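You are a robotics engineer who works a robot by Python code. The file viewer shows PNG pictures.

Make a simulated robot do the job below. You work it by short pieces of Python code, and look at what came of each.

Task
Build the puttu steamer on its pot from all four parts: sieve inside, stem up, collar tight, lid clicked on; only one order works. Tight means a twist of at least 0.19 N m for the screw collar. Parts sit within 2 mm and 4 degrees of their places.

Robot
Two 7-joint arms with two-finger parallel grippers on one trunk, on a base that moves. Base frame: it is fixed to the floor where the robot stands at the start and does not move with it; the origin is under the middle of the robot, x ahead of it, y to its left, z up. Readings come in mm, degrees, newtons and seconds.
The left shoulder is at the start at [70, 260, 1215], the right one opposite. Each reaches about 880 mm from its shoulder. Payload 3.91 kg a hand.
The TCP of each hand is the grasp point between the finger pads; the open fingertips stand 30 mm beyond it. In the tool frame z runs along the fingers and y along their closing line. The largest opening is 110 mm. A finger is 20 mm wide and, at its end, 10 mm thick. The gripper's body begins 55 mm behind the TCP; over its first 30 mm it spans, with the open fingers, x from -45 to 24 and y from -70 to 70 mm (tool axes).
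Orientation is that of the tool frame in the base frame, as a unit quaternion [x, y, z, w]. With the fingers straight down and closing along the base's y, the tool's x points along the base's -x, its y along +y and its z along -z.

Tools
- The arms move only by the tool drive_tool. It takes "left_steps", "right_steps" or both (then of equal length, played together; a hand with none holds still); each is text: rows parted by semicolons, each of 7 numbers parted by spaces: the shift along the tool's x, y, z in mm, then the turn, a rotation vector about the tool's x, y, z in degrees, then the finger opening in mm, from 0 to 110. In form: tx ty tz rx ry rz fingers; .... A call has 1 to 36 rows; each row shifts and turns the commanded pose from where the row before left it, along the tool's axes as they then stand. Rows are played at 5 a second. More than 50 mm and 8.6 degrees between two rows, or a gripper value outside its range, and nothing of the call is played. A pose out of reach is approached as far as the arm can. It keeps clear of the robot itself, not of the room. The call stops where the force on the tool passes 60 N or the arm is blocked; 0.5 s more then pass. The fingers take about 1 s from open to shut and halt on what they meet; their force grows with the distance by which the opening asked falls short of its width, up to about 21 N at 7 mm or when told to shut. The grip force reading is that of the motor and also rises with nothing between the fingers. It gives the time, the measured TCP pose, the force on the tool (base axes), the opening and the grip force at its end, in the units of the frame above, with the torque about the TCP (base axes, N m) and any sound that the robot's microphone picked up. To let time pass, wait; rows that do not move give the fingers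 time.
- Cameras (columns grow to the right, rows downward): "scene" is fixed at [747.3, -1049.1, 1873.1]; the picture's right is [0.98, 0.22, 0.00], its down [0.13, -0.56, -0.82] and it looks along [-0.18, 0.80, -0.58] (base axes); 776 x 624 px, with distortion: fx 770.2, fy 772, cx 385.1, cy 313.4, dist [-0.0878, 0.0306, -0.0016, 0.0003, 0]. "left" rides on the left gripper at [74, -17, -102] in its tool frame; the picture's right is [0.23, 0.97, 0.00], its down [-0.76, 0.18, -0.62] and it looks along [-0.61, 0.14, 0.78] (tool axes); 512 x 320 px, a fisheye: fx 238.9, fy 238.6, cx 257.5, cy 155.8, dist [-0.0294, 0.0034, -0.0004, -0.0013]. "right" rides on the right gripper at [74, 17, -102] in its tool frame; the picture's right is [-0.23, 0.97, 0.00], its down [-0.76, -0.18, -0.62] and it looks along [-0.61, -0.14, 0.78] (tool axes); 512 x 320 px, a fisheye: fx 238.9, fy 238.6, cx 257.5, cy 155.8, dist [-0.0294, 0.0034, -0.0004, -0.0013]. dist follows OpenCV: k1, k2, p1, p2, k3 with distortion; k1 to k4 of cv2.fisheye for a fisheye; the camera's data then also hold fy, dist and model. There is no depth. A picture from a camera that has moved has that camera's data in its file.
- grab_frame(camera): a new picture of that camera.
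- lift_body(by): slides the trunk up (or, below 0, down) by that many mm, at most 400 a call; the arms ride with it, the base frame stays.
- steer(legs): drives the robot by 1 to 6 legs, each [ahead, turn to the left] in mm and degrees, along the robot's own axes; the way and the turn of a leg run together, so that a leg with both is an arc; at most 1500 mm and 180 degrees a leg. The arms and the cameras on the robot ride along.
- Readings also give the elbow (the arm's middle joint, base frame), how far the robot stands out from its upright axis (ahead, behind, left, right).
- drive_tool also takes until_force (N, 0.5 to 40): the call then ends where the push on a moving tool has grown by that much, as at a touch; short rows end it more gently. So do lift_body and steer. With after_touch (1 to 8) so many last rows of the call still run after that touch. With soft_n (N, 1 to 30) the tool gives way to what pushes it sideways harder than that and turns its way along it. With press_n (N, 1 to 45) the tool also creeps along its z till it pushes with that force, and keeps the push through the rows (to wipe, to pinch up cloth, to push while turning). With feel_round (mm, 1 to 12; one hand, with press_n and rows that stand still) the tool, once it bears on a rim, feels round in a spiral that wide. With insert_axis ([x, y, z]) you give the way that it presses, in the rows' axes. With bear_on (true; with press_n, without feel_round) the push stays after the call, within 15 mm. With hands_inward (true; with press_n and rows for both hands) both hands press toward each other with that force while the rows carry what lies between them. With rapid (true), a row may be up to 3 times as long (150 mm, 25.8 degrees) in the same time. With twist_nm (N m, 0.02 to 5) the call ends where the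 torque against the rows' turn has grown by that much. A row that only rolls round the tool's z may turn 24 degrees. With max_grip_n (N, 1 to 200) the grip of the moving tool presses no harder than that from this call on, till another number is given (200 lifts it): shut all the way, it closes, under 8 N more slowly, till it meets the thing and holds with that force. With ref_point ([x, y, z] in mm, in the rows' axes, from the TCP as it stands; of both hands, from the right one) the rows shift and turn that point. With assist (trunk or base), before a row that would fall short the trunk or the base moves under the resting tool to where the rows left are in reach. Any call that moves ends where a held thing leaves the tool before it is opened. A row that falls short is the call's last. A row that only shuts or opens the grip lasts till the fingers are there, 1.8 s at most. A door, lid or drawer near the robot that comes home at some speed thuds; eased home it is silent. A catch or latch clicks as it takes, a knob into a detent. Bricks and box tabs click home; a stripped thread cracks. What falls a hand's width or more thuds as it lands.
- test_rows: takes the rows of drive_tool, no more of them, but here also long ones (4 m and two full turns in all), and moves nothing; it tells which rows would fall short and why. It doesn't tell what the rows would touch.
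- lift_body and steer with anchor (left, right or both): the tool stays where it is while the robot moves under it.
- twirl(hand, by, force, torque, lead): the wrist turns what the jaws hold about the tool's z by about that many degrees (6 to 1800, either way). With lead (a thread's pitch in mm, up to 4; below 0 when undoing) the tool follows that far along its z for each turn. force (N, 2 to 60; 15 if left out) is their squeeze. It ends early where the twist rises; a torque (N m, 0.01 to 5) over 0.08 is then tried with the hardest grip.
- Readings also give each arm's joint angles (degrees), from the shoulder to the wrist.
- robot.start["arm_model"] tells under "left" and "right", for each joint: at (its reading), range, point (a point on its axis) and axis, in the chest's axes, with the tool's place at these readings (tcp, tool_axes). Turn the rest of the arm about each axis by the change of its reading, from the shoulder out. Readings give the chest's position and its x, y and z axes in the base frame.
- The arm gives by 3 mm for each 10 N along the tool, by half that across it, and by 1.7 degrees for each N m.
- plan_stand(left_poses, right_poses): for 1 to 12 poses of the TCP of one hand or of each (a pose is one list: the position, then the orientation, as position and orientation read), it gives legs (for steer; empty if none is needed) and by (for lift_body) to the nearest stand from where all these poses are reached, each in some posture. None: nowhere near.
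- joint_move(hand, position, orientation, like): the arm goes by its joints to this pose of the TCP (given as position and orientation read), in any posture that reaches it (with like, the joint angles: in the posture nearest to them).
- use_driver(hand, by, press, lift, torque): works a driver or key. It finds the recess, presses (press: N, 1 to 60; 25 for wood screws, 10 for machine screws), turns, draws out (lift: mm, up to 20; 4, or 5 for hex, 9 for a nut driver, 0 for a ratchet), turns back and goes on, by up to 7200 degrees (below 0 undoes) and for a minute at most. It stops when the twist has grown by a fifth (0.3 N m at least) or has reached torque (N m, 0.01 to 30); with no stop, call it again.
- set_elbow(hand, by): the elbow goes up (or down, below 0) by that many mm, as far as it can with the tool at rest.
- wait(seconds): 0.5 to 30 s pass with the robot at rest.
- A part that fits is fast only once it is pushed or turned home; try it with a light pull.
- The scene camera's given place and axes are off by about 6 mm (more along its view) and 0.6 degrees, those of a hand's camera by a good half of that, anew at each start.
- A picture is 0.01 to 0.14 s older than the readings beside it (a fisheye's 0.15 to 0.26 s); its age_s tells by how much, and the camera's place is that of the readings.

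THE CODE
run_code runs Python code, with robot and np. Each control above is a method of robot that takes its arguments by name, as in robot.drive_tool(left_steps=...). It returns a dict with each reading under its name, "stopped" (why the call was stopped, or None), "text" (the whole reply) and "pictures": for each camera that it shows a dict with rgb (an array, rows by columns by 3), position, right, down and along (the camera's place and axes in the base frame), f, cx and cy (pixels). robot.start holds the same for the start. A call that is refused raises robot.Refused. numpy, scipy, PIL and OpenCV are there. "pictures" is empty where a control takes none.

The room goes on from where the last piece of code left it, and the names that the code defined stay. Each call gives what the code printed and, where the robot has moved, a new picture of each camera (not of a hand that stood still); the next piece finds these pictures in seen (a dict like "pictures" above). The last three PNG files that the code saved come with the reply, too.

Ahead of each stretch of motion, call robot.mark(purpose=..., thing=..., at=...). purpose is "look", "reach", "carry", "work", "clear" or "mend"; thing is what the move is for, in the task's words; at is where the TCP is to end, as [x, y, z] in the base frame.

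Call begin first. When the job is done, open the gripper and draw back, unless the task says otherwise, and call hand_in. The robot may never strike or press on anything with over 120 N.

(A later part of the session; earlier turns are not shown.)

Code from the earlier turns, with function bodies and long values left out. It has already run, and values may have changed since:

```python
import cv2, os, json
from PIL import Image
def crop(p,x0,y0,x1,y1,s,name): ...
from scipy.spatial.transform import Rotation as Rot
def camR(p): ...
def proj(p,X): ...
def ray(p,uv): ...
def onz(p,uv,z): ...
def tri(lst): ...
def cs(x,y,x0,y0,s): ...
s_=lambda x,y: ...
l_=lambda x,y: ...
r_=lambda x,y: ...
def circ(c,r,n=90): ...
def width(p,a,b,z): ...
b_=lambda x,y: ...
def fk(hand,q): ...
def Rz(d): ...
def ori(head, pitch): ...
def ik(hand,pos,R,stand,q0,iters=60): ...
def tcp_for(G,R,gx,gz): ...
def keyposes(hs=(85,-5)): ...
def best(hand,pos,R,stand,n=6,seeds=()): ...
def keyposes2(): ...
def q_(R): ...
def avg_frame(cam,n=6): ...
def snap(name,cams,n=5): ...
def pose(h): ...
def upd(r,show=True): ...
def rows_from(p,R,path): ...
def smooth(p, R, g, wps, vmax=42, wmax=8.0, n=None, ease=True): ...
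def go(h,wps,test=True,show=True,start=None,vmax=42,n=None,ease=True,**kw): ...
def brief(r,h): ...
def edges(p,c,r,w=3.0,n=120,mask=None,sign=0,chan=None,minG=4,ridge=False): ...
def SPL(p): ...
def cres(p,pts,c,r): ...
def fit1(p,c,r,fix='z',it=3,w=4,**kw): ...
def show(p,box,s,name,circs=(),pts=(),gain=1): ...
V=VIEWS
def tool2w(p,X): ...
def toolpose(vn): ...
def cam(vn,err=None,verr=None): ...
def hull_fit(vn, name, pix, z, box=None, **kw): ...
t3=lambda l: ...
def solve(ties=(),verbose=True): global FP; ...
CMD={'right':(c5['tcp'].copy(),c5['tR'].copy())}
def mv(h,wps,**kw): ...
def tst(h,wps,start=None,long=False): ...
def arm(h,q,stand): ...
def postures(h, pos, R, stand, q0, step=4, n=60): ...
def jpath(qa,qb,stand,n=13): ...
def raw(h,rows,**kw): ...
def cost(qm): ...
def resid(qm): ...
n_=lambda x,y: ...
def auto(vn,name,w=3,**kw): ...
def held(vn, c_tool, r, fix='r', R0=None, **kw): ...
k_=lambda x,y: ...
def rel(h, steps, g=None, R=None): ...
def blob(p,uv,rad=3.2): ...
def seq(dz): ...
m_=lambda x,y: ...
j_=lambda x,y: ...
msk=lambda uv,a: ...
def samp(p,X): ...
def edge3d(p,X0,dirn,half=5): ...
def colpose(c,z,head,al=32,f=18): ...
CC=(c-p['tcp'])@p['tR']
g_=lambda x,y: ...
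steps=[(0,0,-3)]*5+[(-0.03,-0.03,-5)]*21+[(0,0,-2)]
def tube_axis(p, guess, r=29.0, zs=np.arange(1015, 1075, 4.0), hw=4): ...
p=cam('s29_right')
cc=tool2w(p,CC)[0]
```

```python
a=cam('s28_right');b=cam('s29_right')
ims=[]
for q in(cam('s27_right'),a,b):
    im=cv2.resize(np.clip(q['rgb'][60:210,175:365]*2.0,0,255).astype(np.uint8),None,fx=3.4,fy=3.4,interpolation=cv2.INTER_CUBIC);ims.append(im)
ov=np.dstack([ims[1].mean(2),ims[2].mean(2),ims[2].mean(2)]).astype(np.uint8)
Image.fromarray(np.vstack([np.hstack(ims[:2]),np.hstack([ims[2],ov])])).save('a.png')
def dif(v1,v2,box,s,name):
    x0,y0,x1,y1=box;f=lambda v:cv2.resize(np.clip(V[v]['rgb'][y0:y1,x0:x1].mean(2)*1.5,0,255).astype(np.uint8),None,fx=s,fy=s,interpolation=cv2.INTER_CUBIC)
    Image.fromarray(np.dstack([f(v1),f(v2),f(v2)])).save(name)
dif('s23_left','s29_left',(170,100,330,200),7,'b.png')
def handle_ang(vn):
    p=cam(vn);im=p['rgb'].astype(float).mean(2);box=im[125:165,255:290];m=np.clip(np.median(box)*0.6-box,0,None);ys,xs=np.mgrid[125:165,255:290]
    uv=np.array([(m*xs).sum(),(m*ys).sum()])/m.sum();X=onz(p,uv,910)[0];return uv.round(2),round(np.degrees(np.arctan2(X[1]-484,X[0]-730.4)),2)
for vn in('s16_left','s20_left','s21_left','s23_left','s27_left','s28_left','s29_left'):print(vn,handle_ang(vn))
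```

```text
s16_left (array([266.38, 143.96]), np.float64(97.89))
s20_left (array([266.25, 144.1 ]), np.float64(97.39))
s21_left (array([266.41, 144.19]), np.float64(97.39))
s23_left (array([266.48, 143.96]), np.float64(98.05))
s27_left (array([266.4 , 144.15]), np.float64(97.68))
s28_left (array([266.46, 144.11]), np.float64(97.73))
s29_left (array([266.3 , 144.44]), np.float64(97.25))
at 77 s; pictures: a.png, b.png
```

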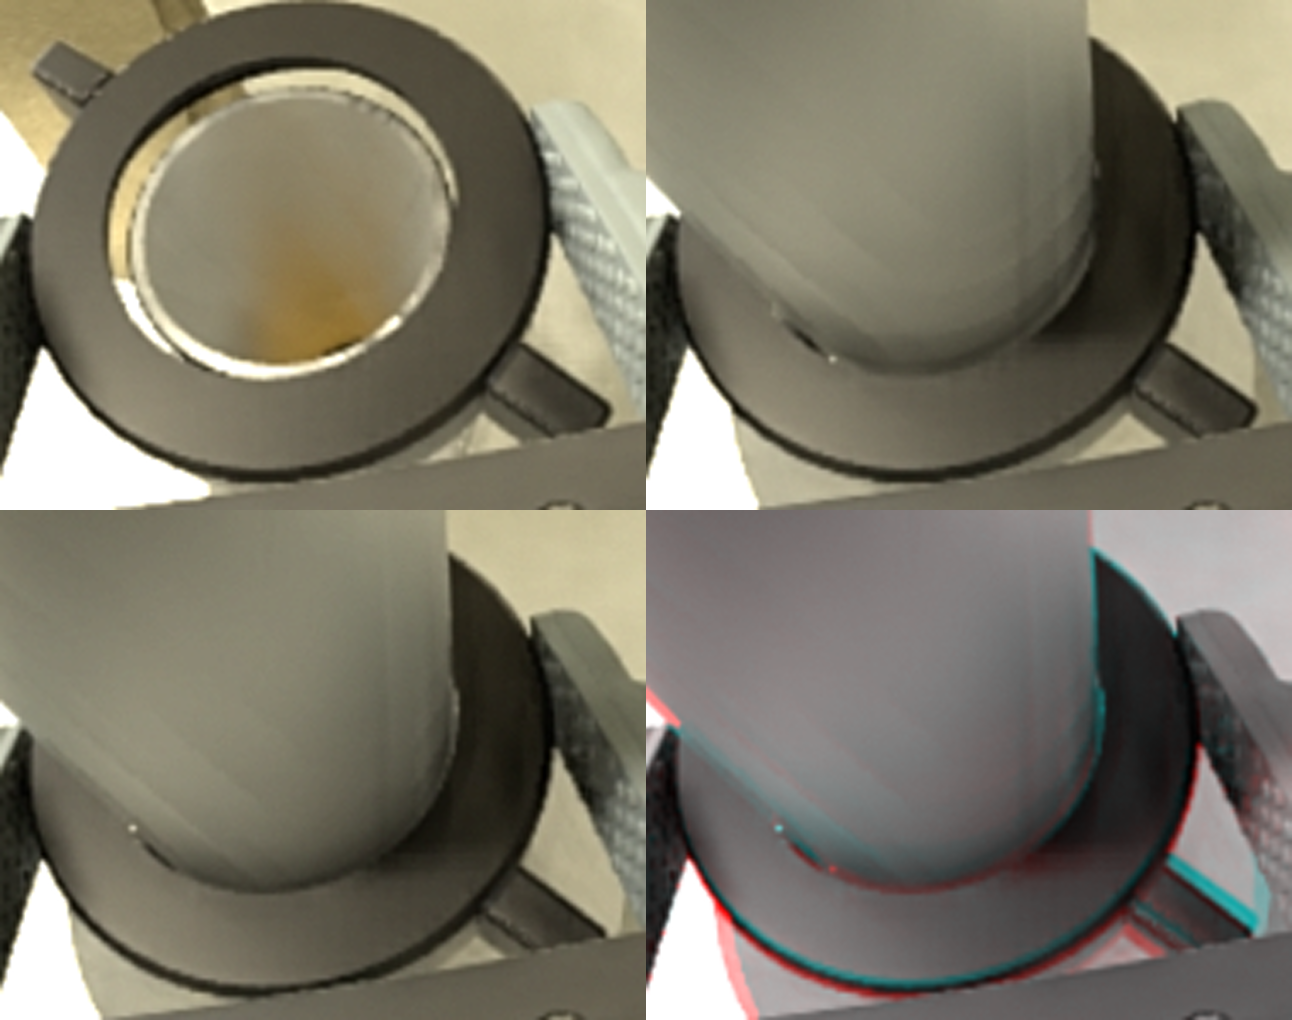

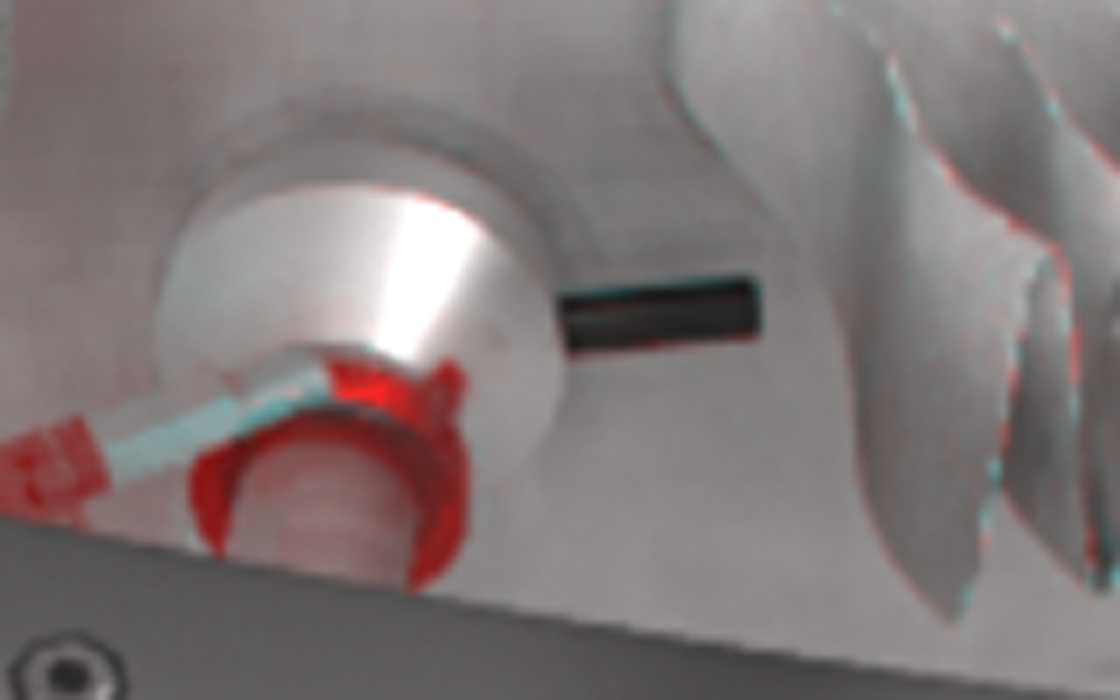

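```python
p=cam('s29_right')
AX=np.array([731.1,483.9])
def stroke(p,ax,angles,g=0,z=980):
    R=p['tR'];up=R.T@[0,0,1.];ref=(np.r_[ax,z]-p['tcp'])@R
    rows='; '.join('0 0 0 %.3f %.3f %.3f %.1f'%(*(-a*up),g) for a in angles)
    return rows,ref.round(2).tolist(),(-up).round(4).tolist()
rows,ref,dn=stroke(p,AX,[3,6]+[7.5]*10+[4,2]);print(ref,dn)
robot.mark(purpose='work',thing='collar',at=colpose(AX,992,2)[0].round(1).tolist())
r=raw('right',rows,ref_point=ref,press_n=4,insert_axis=dn,twist_nm=0.2)
snap('s30',['right','left','scene'],4)
p=cam('s30_right');print(p['tcp'],tool2w(p,ref),handle_ang('s30_left'))
show(p,(130,0,400,230),4,'a.png',gain=1.5)
show(cam('s30_left'),(170,110,290,200),9,'c.png',gain=1.3)
show(cam('s30_scene'),(470,180,580,320),7,'b.png',gain=1.3)
```

```text
[-2.72, -0.05, 22.77] [-0.8496, 0.0008, 0.5275]
t 79.8 stopped: None | pos [712.9 481.7 992.4] head 1.9 pitch 31.7 ytilt 0.04
  F [-1.8, -3.2, 2.0] M [0.05, -0.14, -0.02] w 91.2 gf 20.3 q [60.7, 11.4, -108.2, 94.8, 36.1, -96.0, -100.6] elbow [605.1, 189.7, 1169.2]
  > right joints allow a turn about the tool's z of: [300.0, -150.0]
[713.026 481.902 992.991] [[730.939 482.554 978.689]] (array([265.96, 146.07]), np.float64(95.01))
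at 80 s; pictures: scene, right, a.png, c.png, b.png
```

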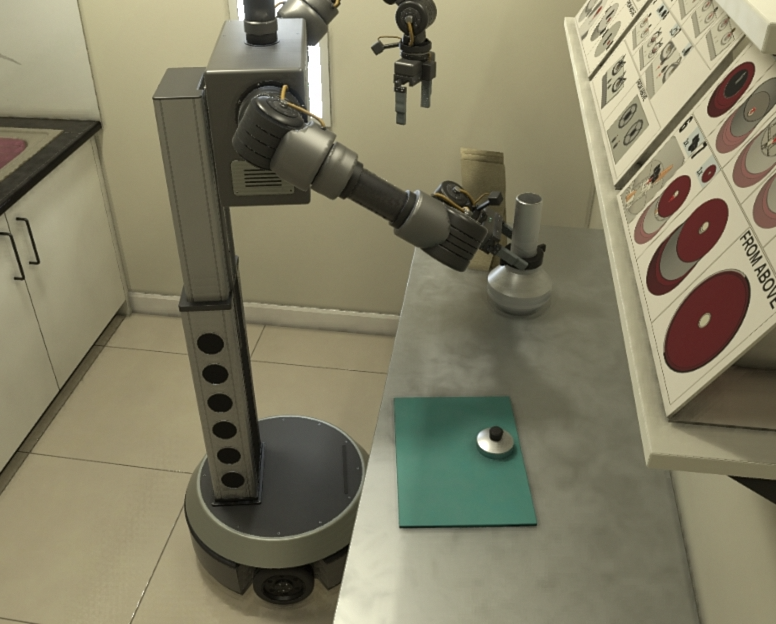

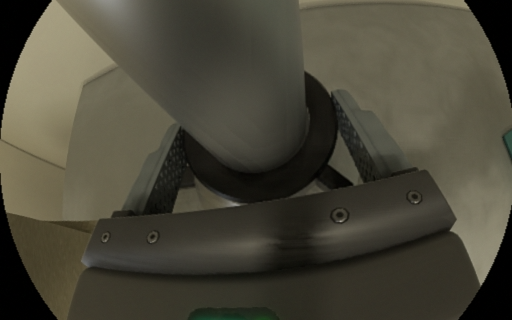

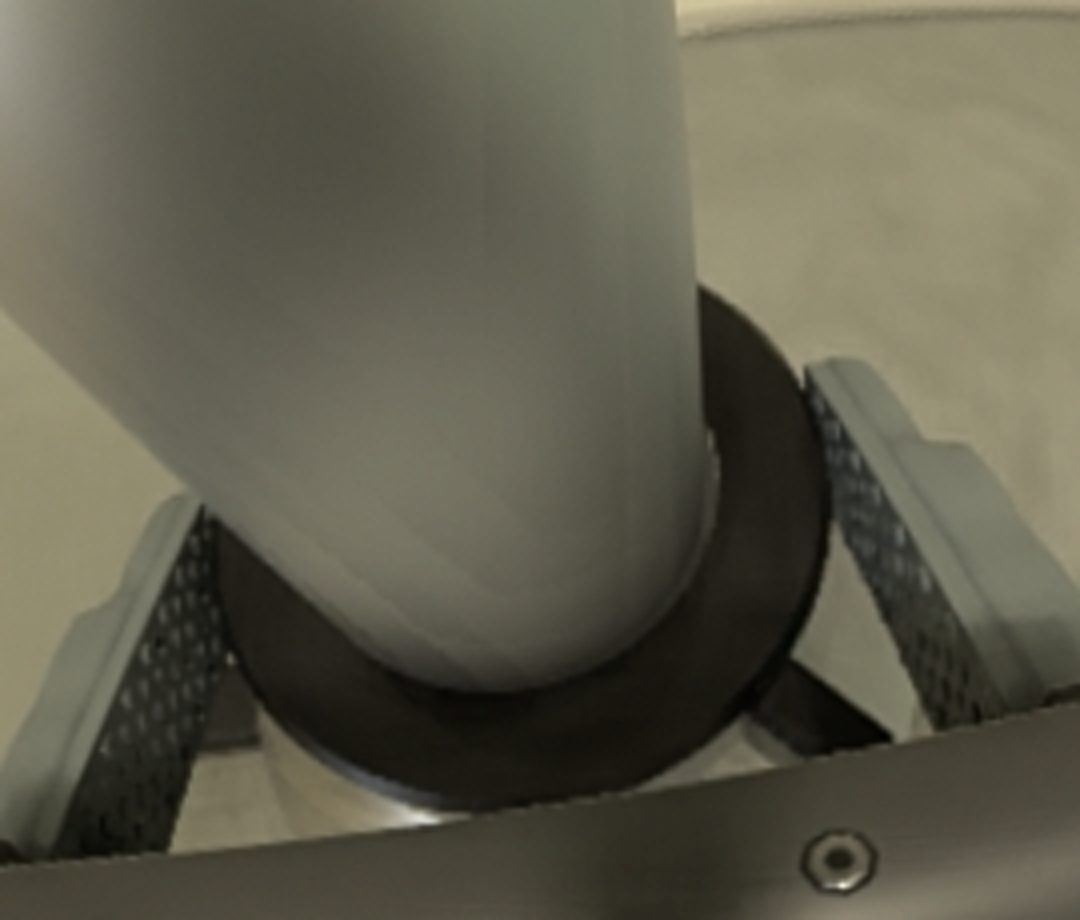

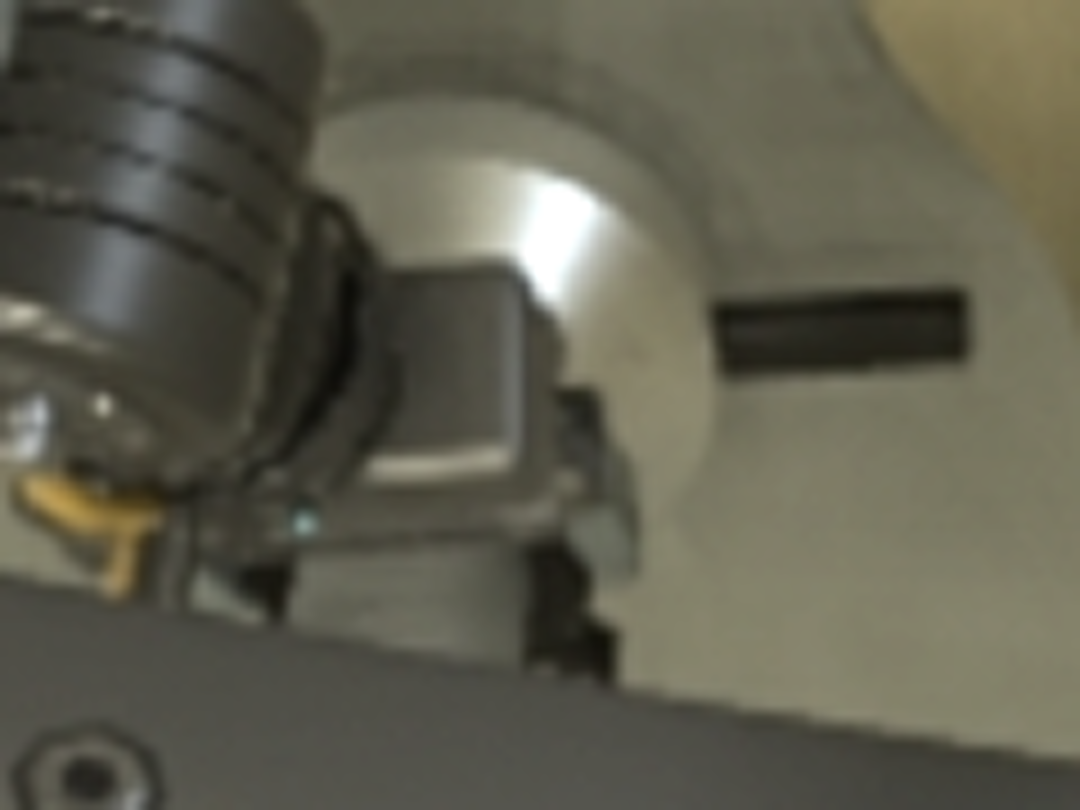

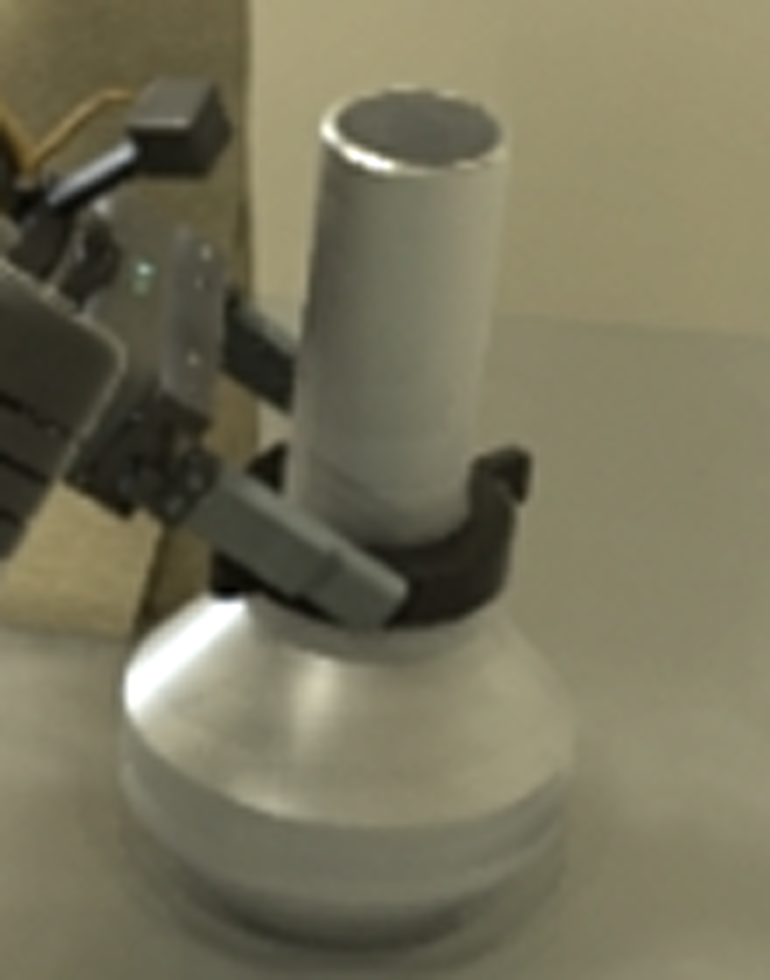

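```python
def wing_az(p,pix,z,ax):
    X=onz(p,pix,z);return np.degrees(np.arctan2(X[:,1]-ax[1],X[:,0]-ax[0])).round(1),np.hypot(X[:,0]-ax[0],X[:,1]-ax[1]).round(1)
h_=lambda x,y:cs(x,y,130,0,4)
ax=tool2w(p,ref)[0][:2];print(wing_az(p,[h_(793,660),h_(893,737),h_(752,708),h_(815,752)],988,ax))
print(tube_axis(p,ax,zs=np.arange(1030,1070,4.)))
```

```text
(array([-132. , -133.2, -141.9, -140.6]), array([46.9, 63. , 46.6, 56.2]))
1 [44.1 42.9 43.2 43.1 43.1 43.1 43.1 43.1 43.2 43.1]
-1 [-8.8 -8.9 -8.8 -8.9 -8.8 -8.9 -8.8 -8.8]
[(28.5, array([729.87, 483.33])), (29, array([730.96, 483.67])), (29.5, array([732.05, 484.01]))]
at 80 s; pictures: none, as the robot has not moved
```

```python
rows,ref,dn=stroke(p,[731.2,483.4],[-3,-6]+[-8.25]*9+[-4.75],g=110)
robot.mark(purpose='reach',thing='collar (new grip for the next quarter turn)',at=colpose([731.2,483.4],992,90)[0].round(1).tolist())
r=raw('right','0 0 0 0 0 0 110; '+rows,ref_point=ref)
snap('s31',['right','left','scene'],4)
p=cam('s31_right');ax=tool2w(p,ref)[0][:2];print(p['tcp'],ax,handle_ang('s31_left'))
print(tube_axis(p,ax,zs=np.arange(1030,1070,4.),hw=6))
show(p,(130,0,400,230),4,'a.png',gain=1.5,circs=[([*ax,988],44)])
show(cam('s31_left'),(170,110,290,200),9,'c.png',gain=1.3)
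```

```text
t 83.8 stopped: None | pos [733.6 465.4 992. ] head 89.9 pitch 31.5 ytilt -0.15
  F [0.2, -0.3, 0.3] M [-0.03, -0.02, 0.03] w 109.7 gf 0.0 q [65.6, 34.2, -93.5, 84.4, -19.0, 10.9, -119.2] elbow [628.3, 47.3, 1220.4]
  > right joints allow a turn about the tool's z of: [330.0, -80.0]
[734.165 466.259 992.064] [733.249 484.53 ] (array([265.93, 146.02]), np.float64(94.9))
1 [135.  133.9 133.  133.1 133.  133.  133.  133.  133.  133. ]
-1 [80.2 80.3 78.2 80.3 80.1 80.2 80.1 80. ]
[(28.5, array([732.52, 481.24])), (29, array([732.2 , 482.31])), (29.5, array([731.88, 483.39]))]
at 84 s; pictures: scene, right, a.png, c.png
```

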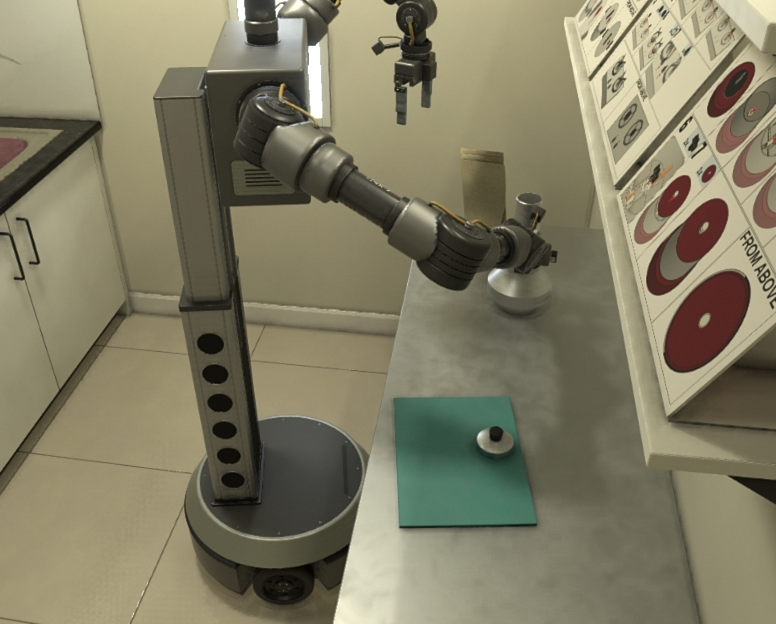

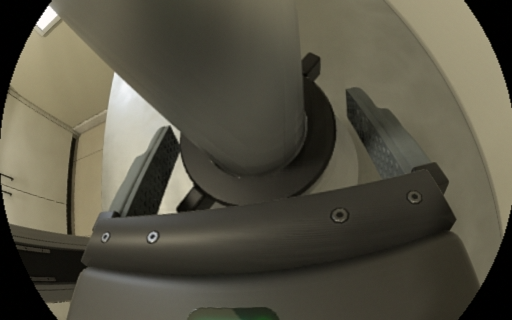

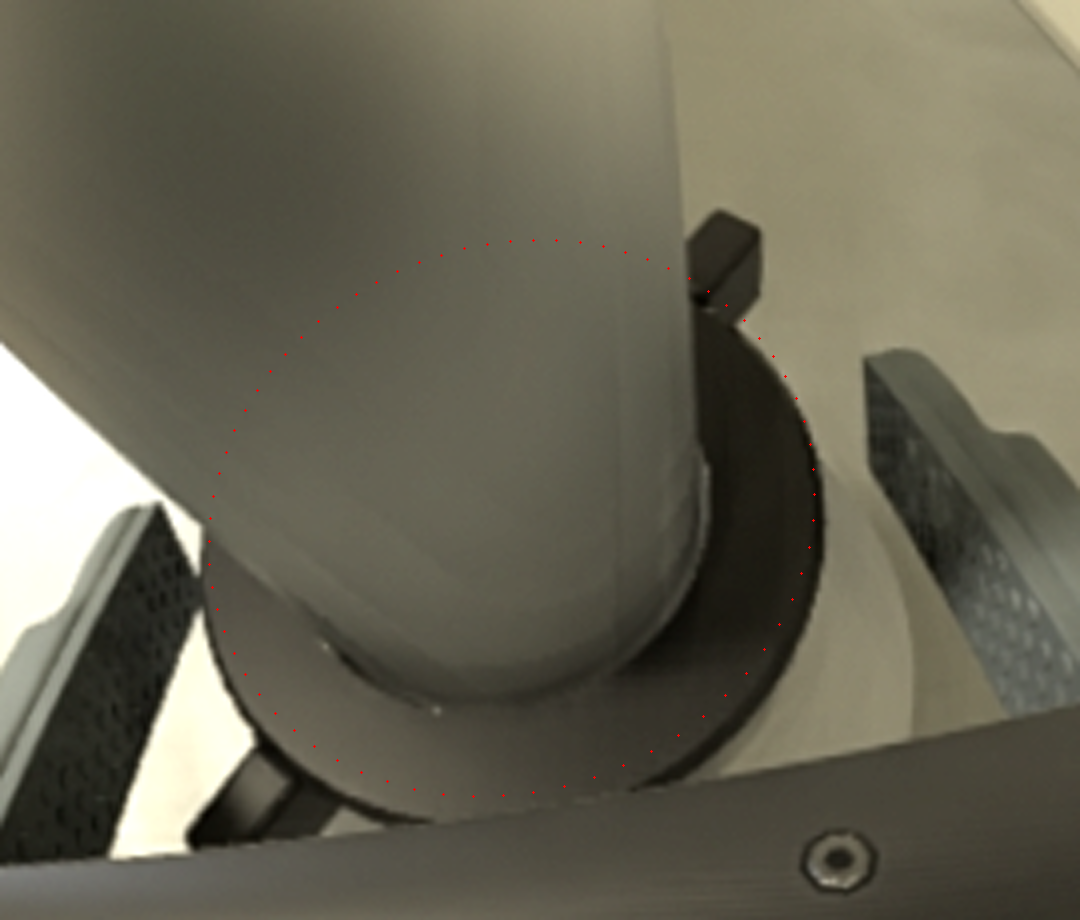

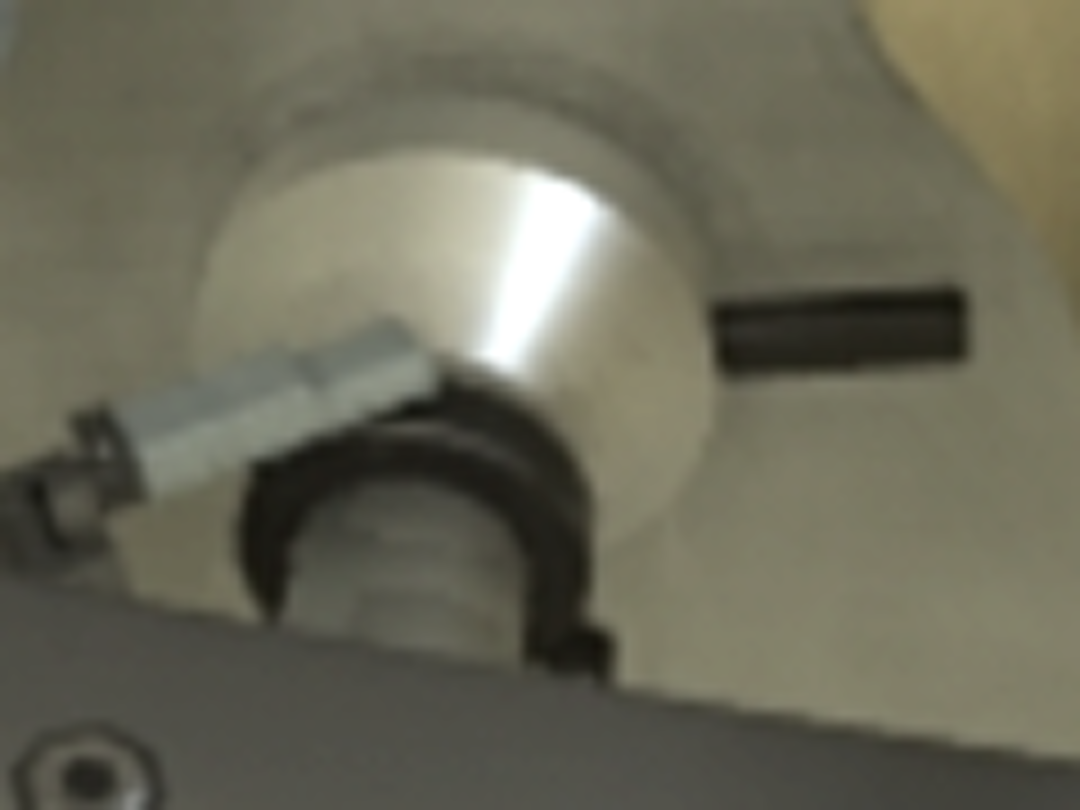

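```python
def grip_and_turn(tag,p,ax,angles,press,tw,dz=0,f=18.2,**kw):
    y=p['tR'][:,1];head=np.degrees(np.arctan2(y[0],-y[1]))
    want=colpose(ax,p['tcp'][2]+dz,head,f=f)[0];d=want-p['tcp'];print('centre by',d)
    raw('right',rel('right',[(*d,101)],R=p['tR'])+'; 0 0 0 0 0 0 0')
    snap(tag+'a',['right'],3);q=cam(tag+'a_right')
    g=tool2w(q,[0,0,0])[0][:2]+f*np.array([np.cos(np.radians(head)),np.sin(np.radians(head))])
    a=tube_axis(q,g,zs=np.arange(1034,1070,4.),hw=5)[1][1];print('axis',a,'expected',g)
    if np.linalg.norm(a-g)>3:a=g
    # sideways the pads centre the collar; take only the forward part from the picture
    u=np.array([np.cos(np.radians(head)),np.sin(np.radians(head))]);a=g+u*((a-g)@u)
    rows,ref,dn=stroke(q,a,angles,z=q['tcp'][2]-13)
    robot.mark(purpose='work',thing='collar',at=colpose(a,q['tcp'][2]-1,head-sum(angles))[0].round(1).tolist())
    r=raw('right',rows,ref_point=ref,press_n=press,insert_axis=dn,twist_nm=tw,**kw)
    snap(tag+'b',['right','left'],4);q=cam(tag+'b_right')
    axw=tool2w(q,ref)[0];F=np.array(r['right_contact_force']);M=np.array(r['right_moment'])
    print('tcp',q['tcp'],'axis',axw,'twist about axis',(M+np.cross((q['tcp']-axw)/1000,F))[2].round(3),'handle',handle_ang(tag+'b_left'))
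    show(q,(130,0,400,230),4,'a.png',gain=1.5)
    show(cam(tag+'b_left'),(170,110,290,200),9,'c.png',gain=1.3)
    return r,ref,dn
r,ref,dn=grip_and_turn('s32',p,[732.3,482.4],[3,5]+[7]*11+[3,2],7,0.15)
```

```text
centre by [-1.886 -2.059  0.   ]
t 84.8 stopped: None | pos [730.9 464.2 992.2] head 89.9 pitch 31.6 ytilt -0.26
  F [1.9, 1.7, 0.0] M [-0.01, 0.01, -0.01] w 91.1 gf 21.3 q [65.4, 34.5, -93.5, 85.1, -18.9, 10.4, -119.1] elbow [621.5, 43.6, 1220.6]
  > right joints allow a turn about the tool's z of: [330.0, -80.0]
1 [130.5 130.4 130.4 130.4 130.5 130.5 130.5 130.4 130.5]
-1 [78.5 78.4 78.6 78.6 78.6 78.7 78.7]
axis [731.81 482.77] expected [731.881 483.139]
t 88.2 stopped: None | pos [713.1 479.9 990.2] head 0.0 pitch 31.0 ytilt -0.26
  F [0.7, -5.0, 6.5] M [-0.01, -0.24, -0.03] w 91.1 gf 20.7 q [62.4, 8.5, -114.3, 92.2, 49.6, -98.4, -107.2] elbow [603.6, 206.2, 1176.4]
  > right joints allow a turn about the tool's z of: [80.0, -150.0]
tcp [713.197 480.514 990.752] axis [731.135 480.527 977.896] twist about axis 0.06 handle (array([265.53, 147.36]), np.float64(93.01))
at 88 s; pictures: scene, right, a.png, c.png
```

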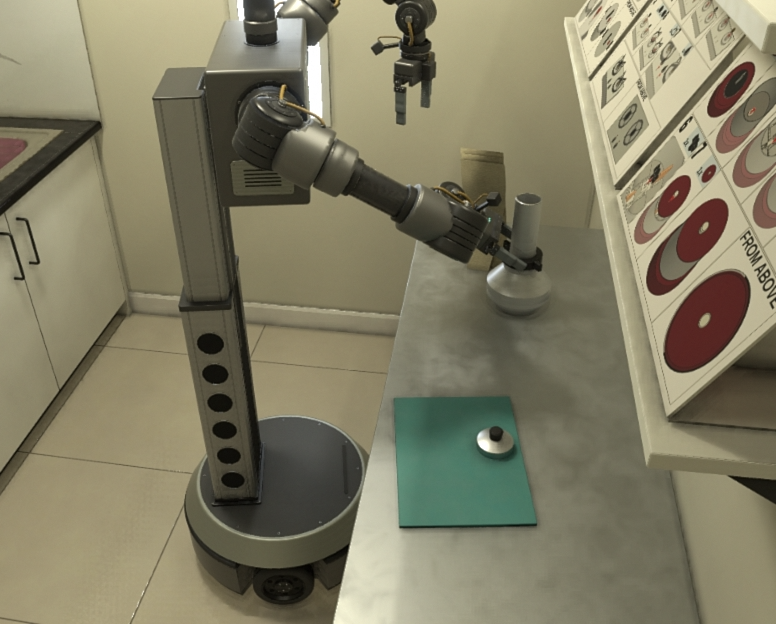

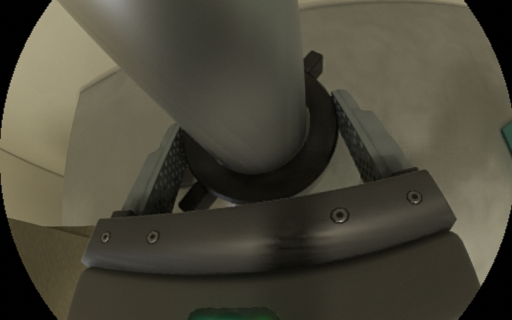

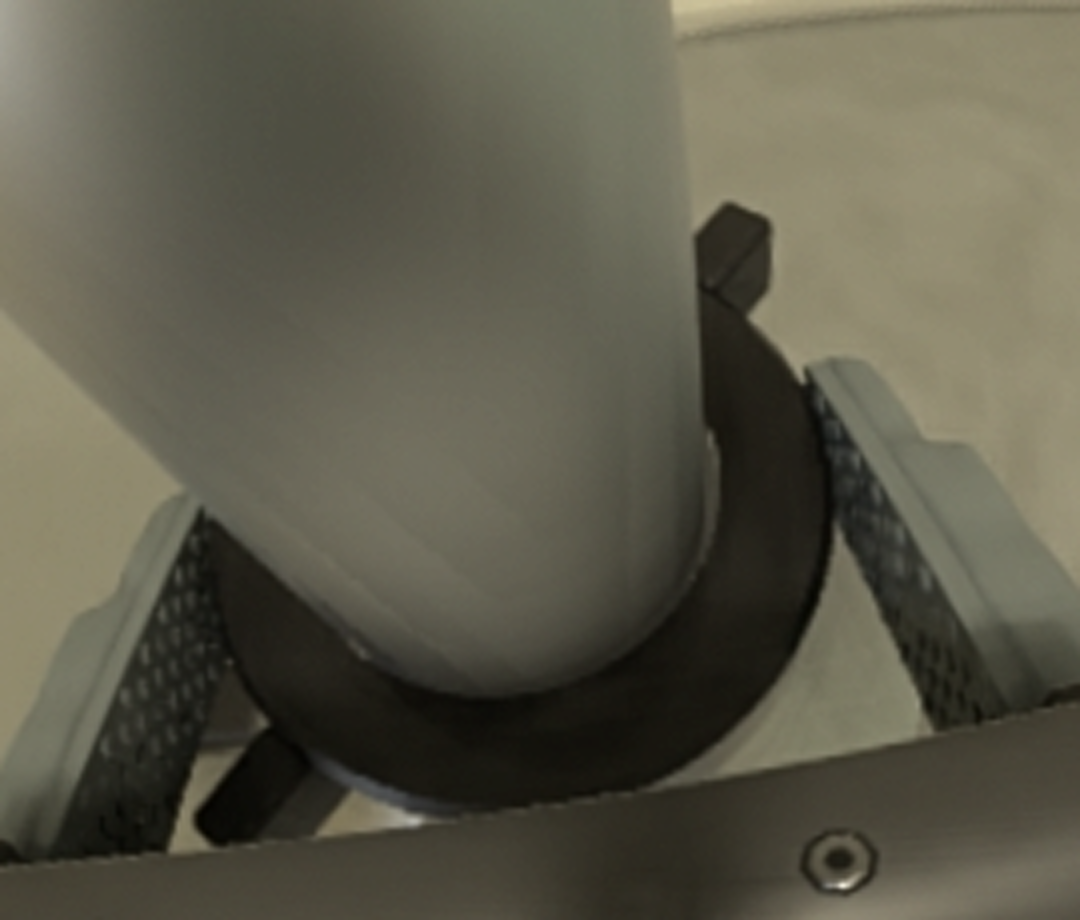

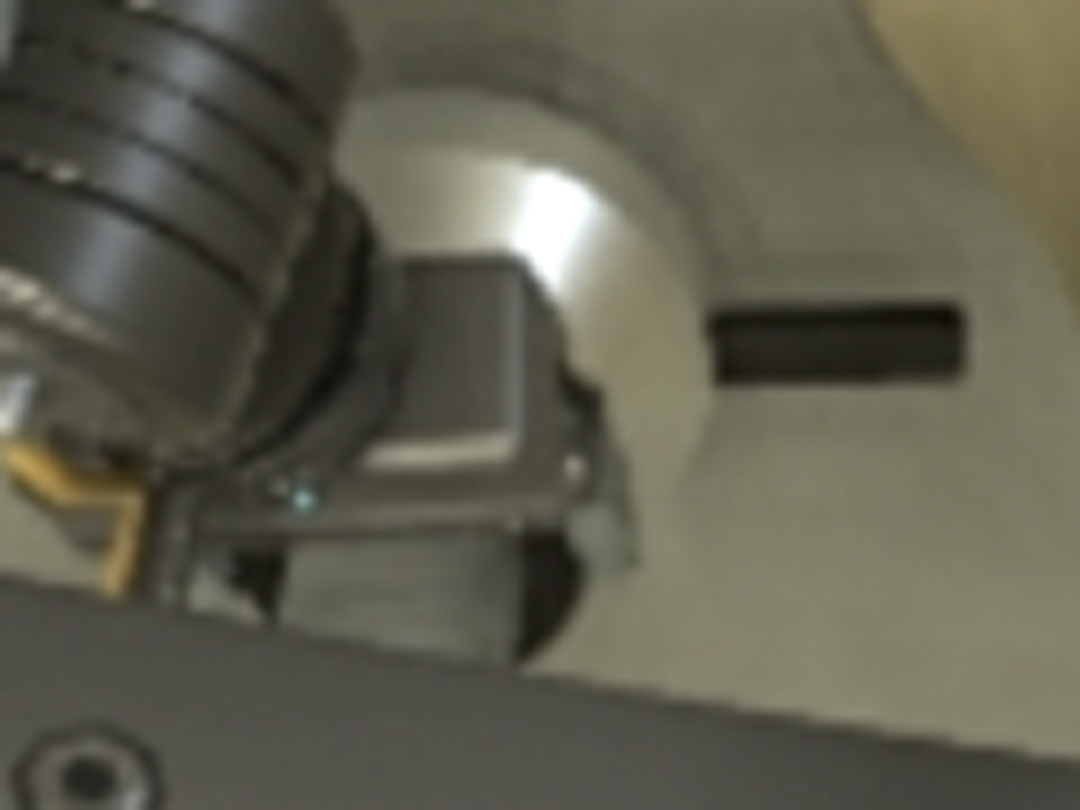

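```python
def swing_back(tag,p,ref,total,hump=0,shift=(0,0,0),dpitch=0):
    R=p['tR'];up=R.T@[0,0,1.]
    n=int(np.ceil((total-9)/8.3))+2;a=np.r_[3,np.full(n-2,(total-7)/(n-2)),4];cum=np.cumsum(a)
    h=hump*np.sin(np.pi*np.clip(cum/total,0,1))**0.7 if hump else 0*cum
    h[-1]=0;dh=np.diff(np.r_[0,h]);rows=['0 0 0 0 0 0 110'];Rk=R.copy()
    for i in range(n):
        t=Rk.T@(np.array([0,0,dh[i]])+np.array(shift)*a[i]/total);rv=a[i]*(Rk.T@[0,0,1.])+np.array([0,dpitch*a[i]/total,0])
        rows.append('%.2f %.2f %.2f %.3f %.3f %.3f 110'%(*t,*rv));Rk=Rk@Rot.from_rotvec(np.radians(rv)).as_matrix()
    y=R[:,1];head=np.degrees(np.arctan2(y[0],-y[1]))
    robot.mark(purpose='reach',thing='collar (new grip for the next quarter turn)',at=colpose(tool2w(p,ref)[0][:2],p['tcp'][2],head+total)[0].round(1).tolist())
    r=raw('right','; '.join(rows),ref_point=ref)
    snap(tag,['right','left'],4);q=cam(tag+'_right');ax=tool2w(q,ref)[0][:2]
    a=tube_axis(q,ax,zs=np.arange(1034,1070,4.),hw=6)[1][1];print('tcp',q['tcp'],'ref',ax,'axis',a,handle_ang(tag+'_left'))
    show(q,(130,0,400,230),4,'a.png',gain=1.5,circs=[([*a,q['tcp'][2]-4.3],44)])
    return q,a
print(ori(0,32).T@Rot.from_matrix(ori(0,33)@ori(0,32).T).as_rotvec(degrees=True))
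p,ax=swing_back('s33',cam('s32b_right'),ref,90,hump=29,shift=(-0.8,-1.5,0.5),dpitch=-0.5)
```

```text
[ 0. -1.  0.]
t 91.5 stopped: None | pos [729.7 461.7 990.1] head 90.2 pitch 31.6 ytilt -0.61
  F [-0.7, 0.4, -0.8] M [-0.04, 0.01, 0.0] w 109.9 gf 0.0 q [54.9, 33.4, -72.6, 83.4, -34.9, 7.7, -129.1] elbow [597.3, 44.2, 1177.8]
  > right joints allow a turn about the tool's z of: [330.0, -80.0]
1 [134.5 130.6 130.5 130.5 130.5 130.6 130.5 130.5 130.5]
-1 [79.7 79.8 79.7 79.7 79.6 79.6 79.6]
tcp [730.626 462.328 990.864] ref [730.448 480.158] axis [730.66 481.3 ] (array([264.99, 147.27]), np.float64(92.96))
at 92 s; pictures: scene, right, a.png
```

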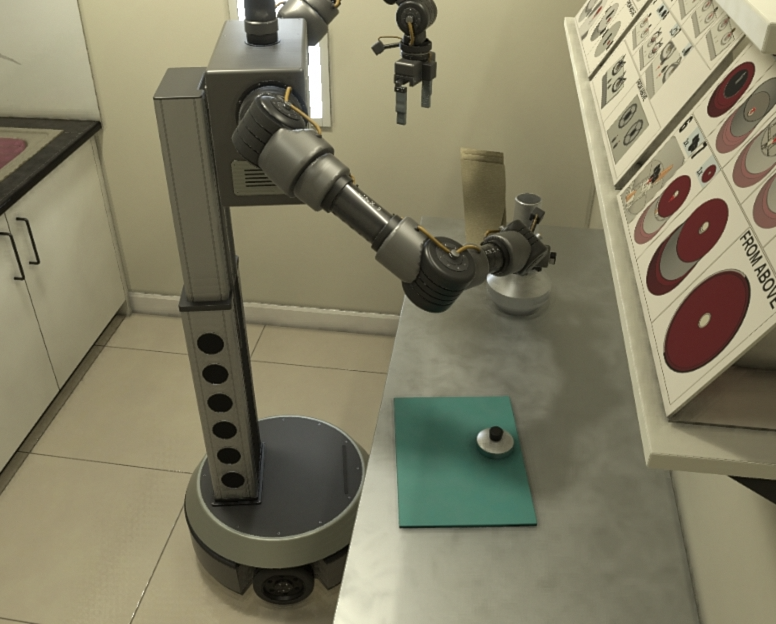

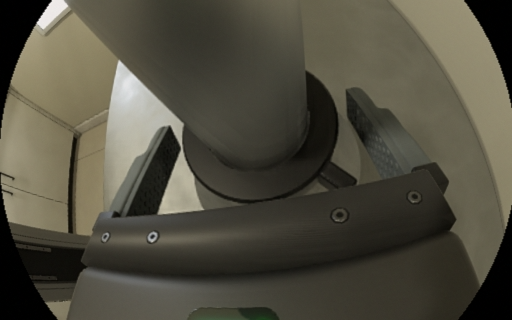

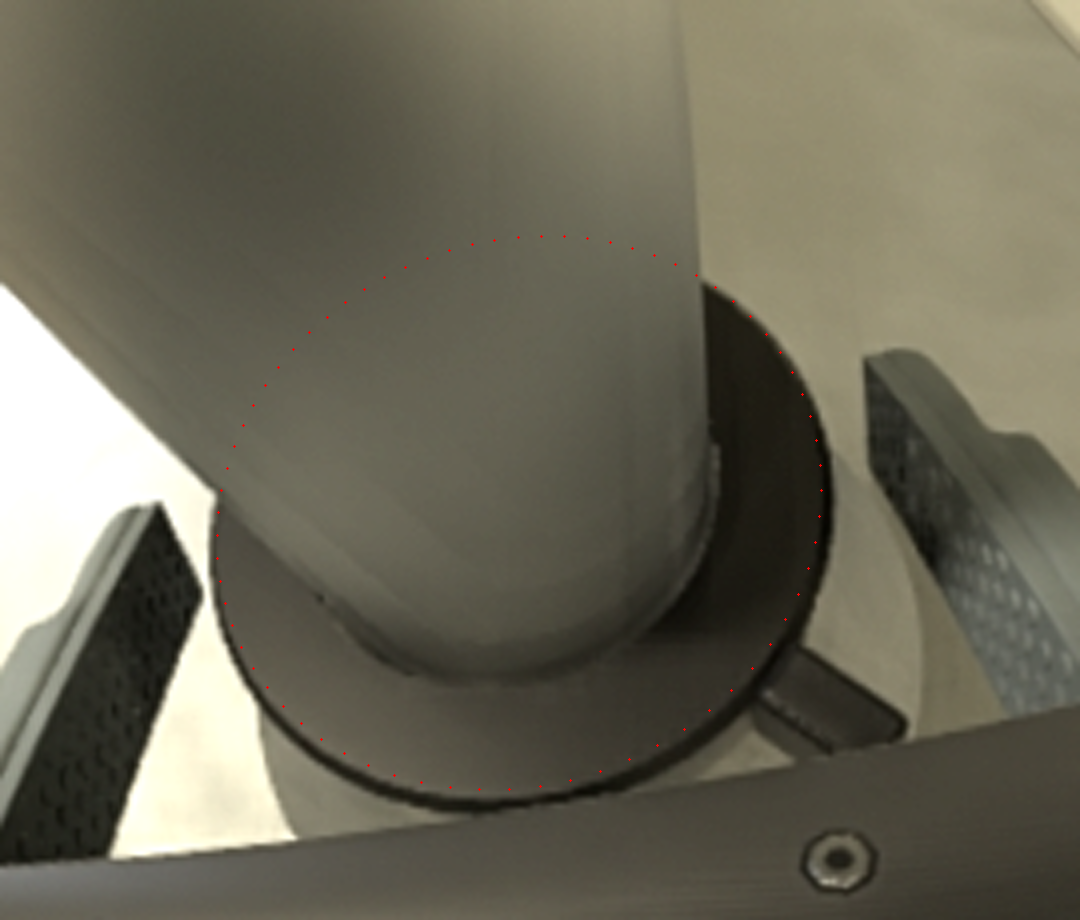

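```python
def grip_and_turn(tag,p,ax,angles,press,tw,dz=0,f=18.2,**kw):
    y=p['tR'][:,1];head=np.degrees(np.arctan2(y[0],-y[1]));u=np.array([np.cos(np.radians(head)),np.sin(np.radians(head))])
    want=colpose(ax,p['tcp'][2]+dz,head,f=f)[0];d=want-p['tcp'];print('centre by',d)
    rv=p['tR'].T@np.r_[u,0]*np.degrees(np.arcsin(y[2]))*0.8
    raw('right','%.2f %.2f %.2f %.2f %.2f %.2f 101; 0 0 0 0 0 0 0'%(*(p['tR'].T@d),*rv))
    snap(tag+'a',['right'],3);q=cam(tag+'a_right')
    g=q['tcp'][:2]+f*u
    a=tube_axis(q,g,zs=np.arange(1034,1070,4.),hw=5)[1][1];print('axis',a,'expected',g)
    if np.linalg.norm(a-g)>3:a=g
    a=g+u*((a-g)@u)
    rows,ref,dn=stroke(q,a,angles,z=q['tcp'][2]-13)
    robot.mark(purpose='work',thing='collar',at=colpose(a,q['tcp'][2]-1,head-sum(angles))[0].round(1).tolist())
    r=raw('right',rows,ref_point=ref,press_n=press,insert_axis=dn,twist_nm=tw,**kw)
    after(tag+'b',r,ref)
    return r,ref,dn
def after(tag,r,ref):
    snap(tag,['right','left'],4);q=cam(tag+'_right')
    axw=tool2w(q,ref)[0];F=np.array(r['right_contact_force']);M=np.array(r['right_moment'])
    print('tcp',q['tcp'],'axis',axw,'twist about axis',(M+np.cross((q['tcp']-axw)/1000,F))[2].round(3),'handle',handle_ang(tag+'_left'))
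    show(q,(130,0,400,230),4,'a.png',gain=1.5)
    show(cam(tag+'_left'),(170,110,290,200),9,'c.png',gain=1.3)
r,ref,dn=grip_and_turn('s34',p,ax,[3,5]+[6]*7+[5]*7+[3,2],8,0.15)
```

```text
centre by [0.117 0.772 0.   ]
t 92.6 stopped: None | pos [729.6 463.6 988.5] head 90.1 pitch 31.6 ytilt -0.10
  F [0.1, 0.4, 0.9] M [0.0, 0.05, 0.03] w 91.8 gf 20.5 q [54.7, 33.4, -72.6, 83.7, -34.4, 7.0, -129.4] elbow [597.7, 45.7, 1172.1]
  > right joints allow a turn about the tool's z of: [330.0, -80.0]
1 [130.5 130.5 130.5 130.5 130.5 130.5 130.5 130.5 130.5]
-1 [78.7 78.7 78.7 78.7 78.5 78.5]
axis [729.97 481.15] expected [730.017 481.396]
t 96.7 stopped: None | pos [713.5 481.  989. ] head 0.2 pitch 31.1 ytilt -0.04
  F [1.1, -4.0, 9.1] M [-0.03, -0.23, -0.03] w 91.8 gf 20.7 q [64.4, 2.0, -125.5, 85.1, 84.2, -102.4, -131.4] elbow [595.5, 247.9, 1181.2]
  > right joints allow a turn about the tool's z of: [80.0, -150.0]
tcp [713.696 480.65  989.035] axis [731.758 480.714 976.19 ] twist about axis 0.042 handle (array([265.64, 147.81]), np.float64(92.52))
at 97 s; pictures: scene, right, a.png, c.png
```

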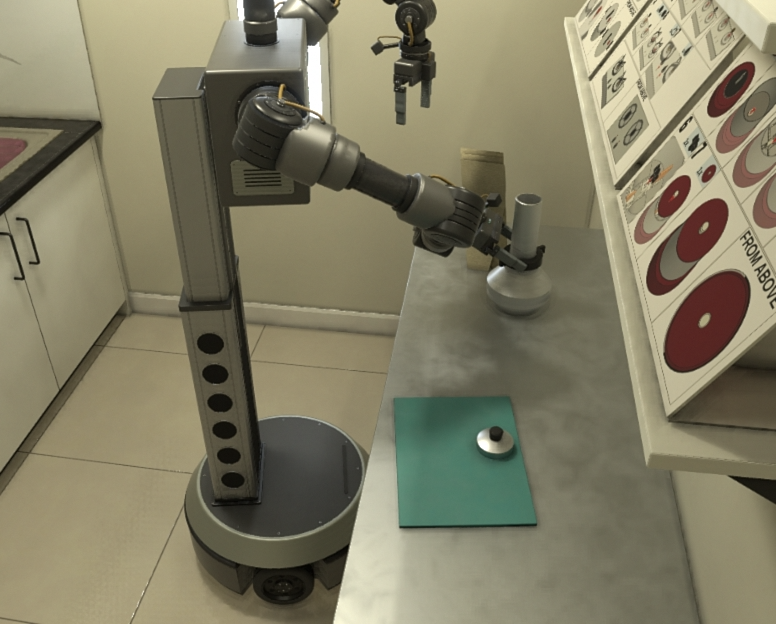

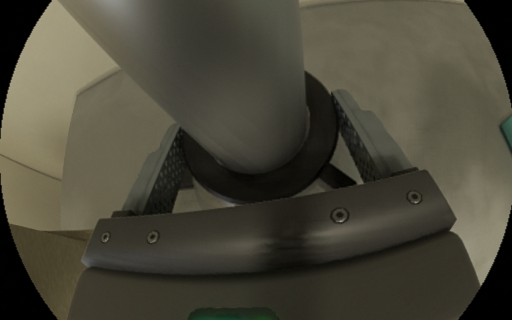

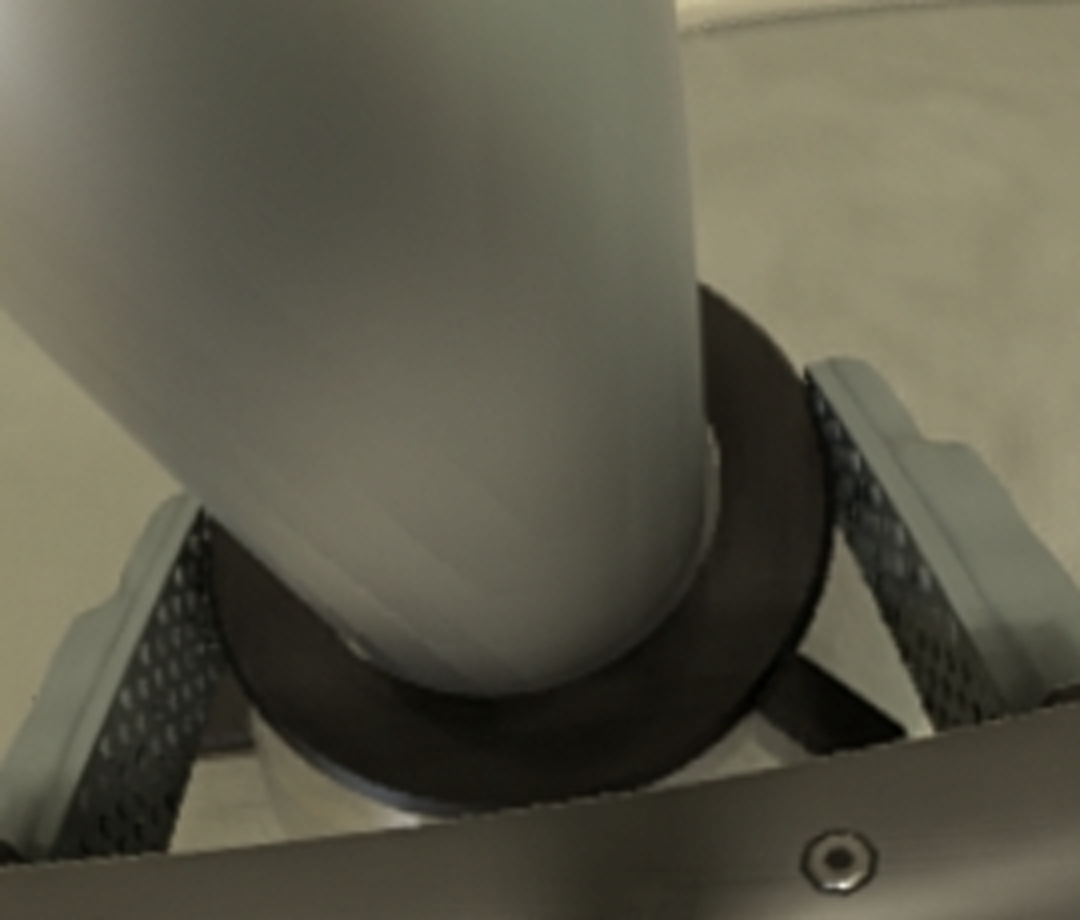

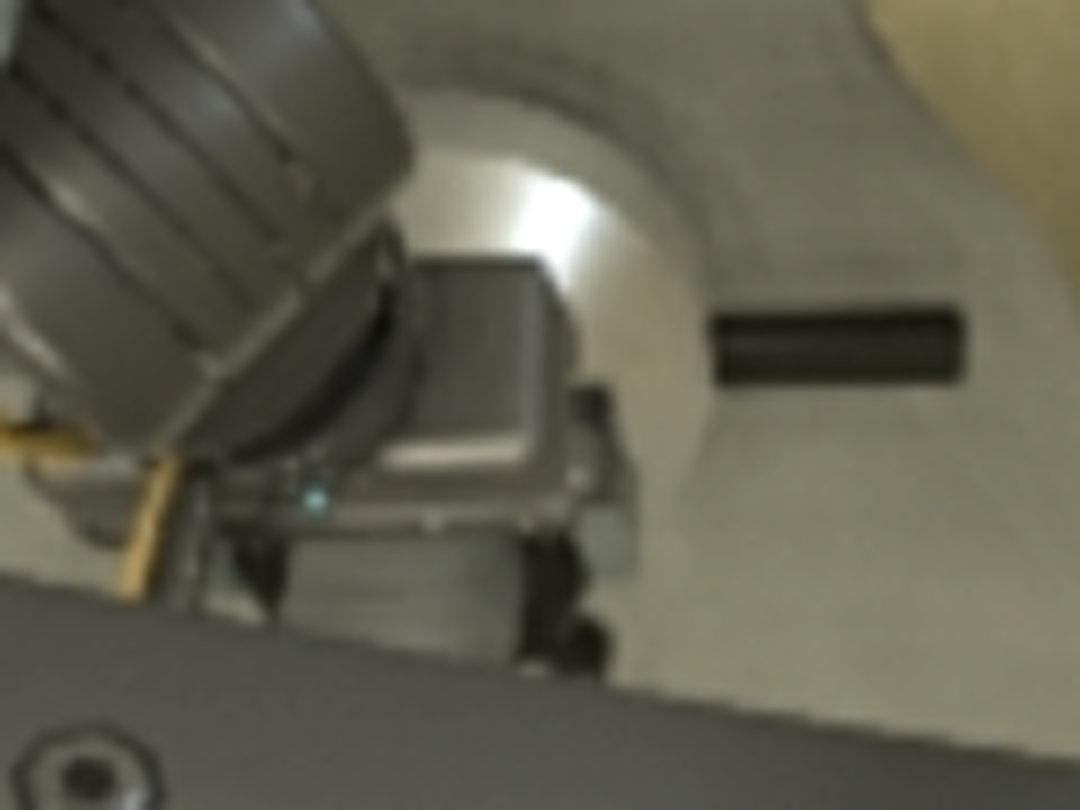

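```python
snap('s34b',['scene'],6)
ims=[cv2.resize(np.clip(V[v]['rgb'][235:290,495:555]*1.6,0,255).astype(np.uint8),None,fx=10,fy=10,interpolation=cv2.INTER_CUBIC) for v in('s30_scene','s34b_scene')]
Image.fromarray(np.hstack(ims)).save('a.png')
for v in('s30_scene','s34b_scene','s23_scene'):
    print(v,V[v]['rgb'][260:282,526:532].astype(float).mean((1,2)).round())
p=cam('s34b_right');ax=tool2w(p,ref)[0][:2]
W=[(*colpose(ax,989,h),0) for h in list(np.arange(8,91,8.2))+list(np.arange(82,-1,-8.2))]
print(tst('right',W,start=(p['tcp'],p['tR']),long=True))
```

```text
s30_scene [24. 28. 37. 42. 40. 32. 25. 20. 18. 36. 64. 72. 74. 72. 74. 81. 84. 87. 91. 93. 94. 94.]
s34b_scene [24. 26. 26. 24. 25. 29. 26. 22. 19. 20. 39. 63. 69. 73. 74. 79. 83. 85. 88. 92. 93. 94.]
s23_scene [61. 63. 63. 74. 96. 88. 83. 80. 80. 83. 85. 83. 80. 79. 84. 90. 92. 93. 96. 98. 98. 98.]
every row is in reach
at 97 s; pictures: scene, a.png
```

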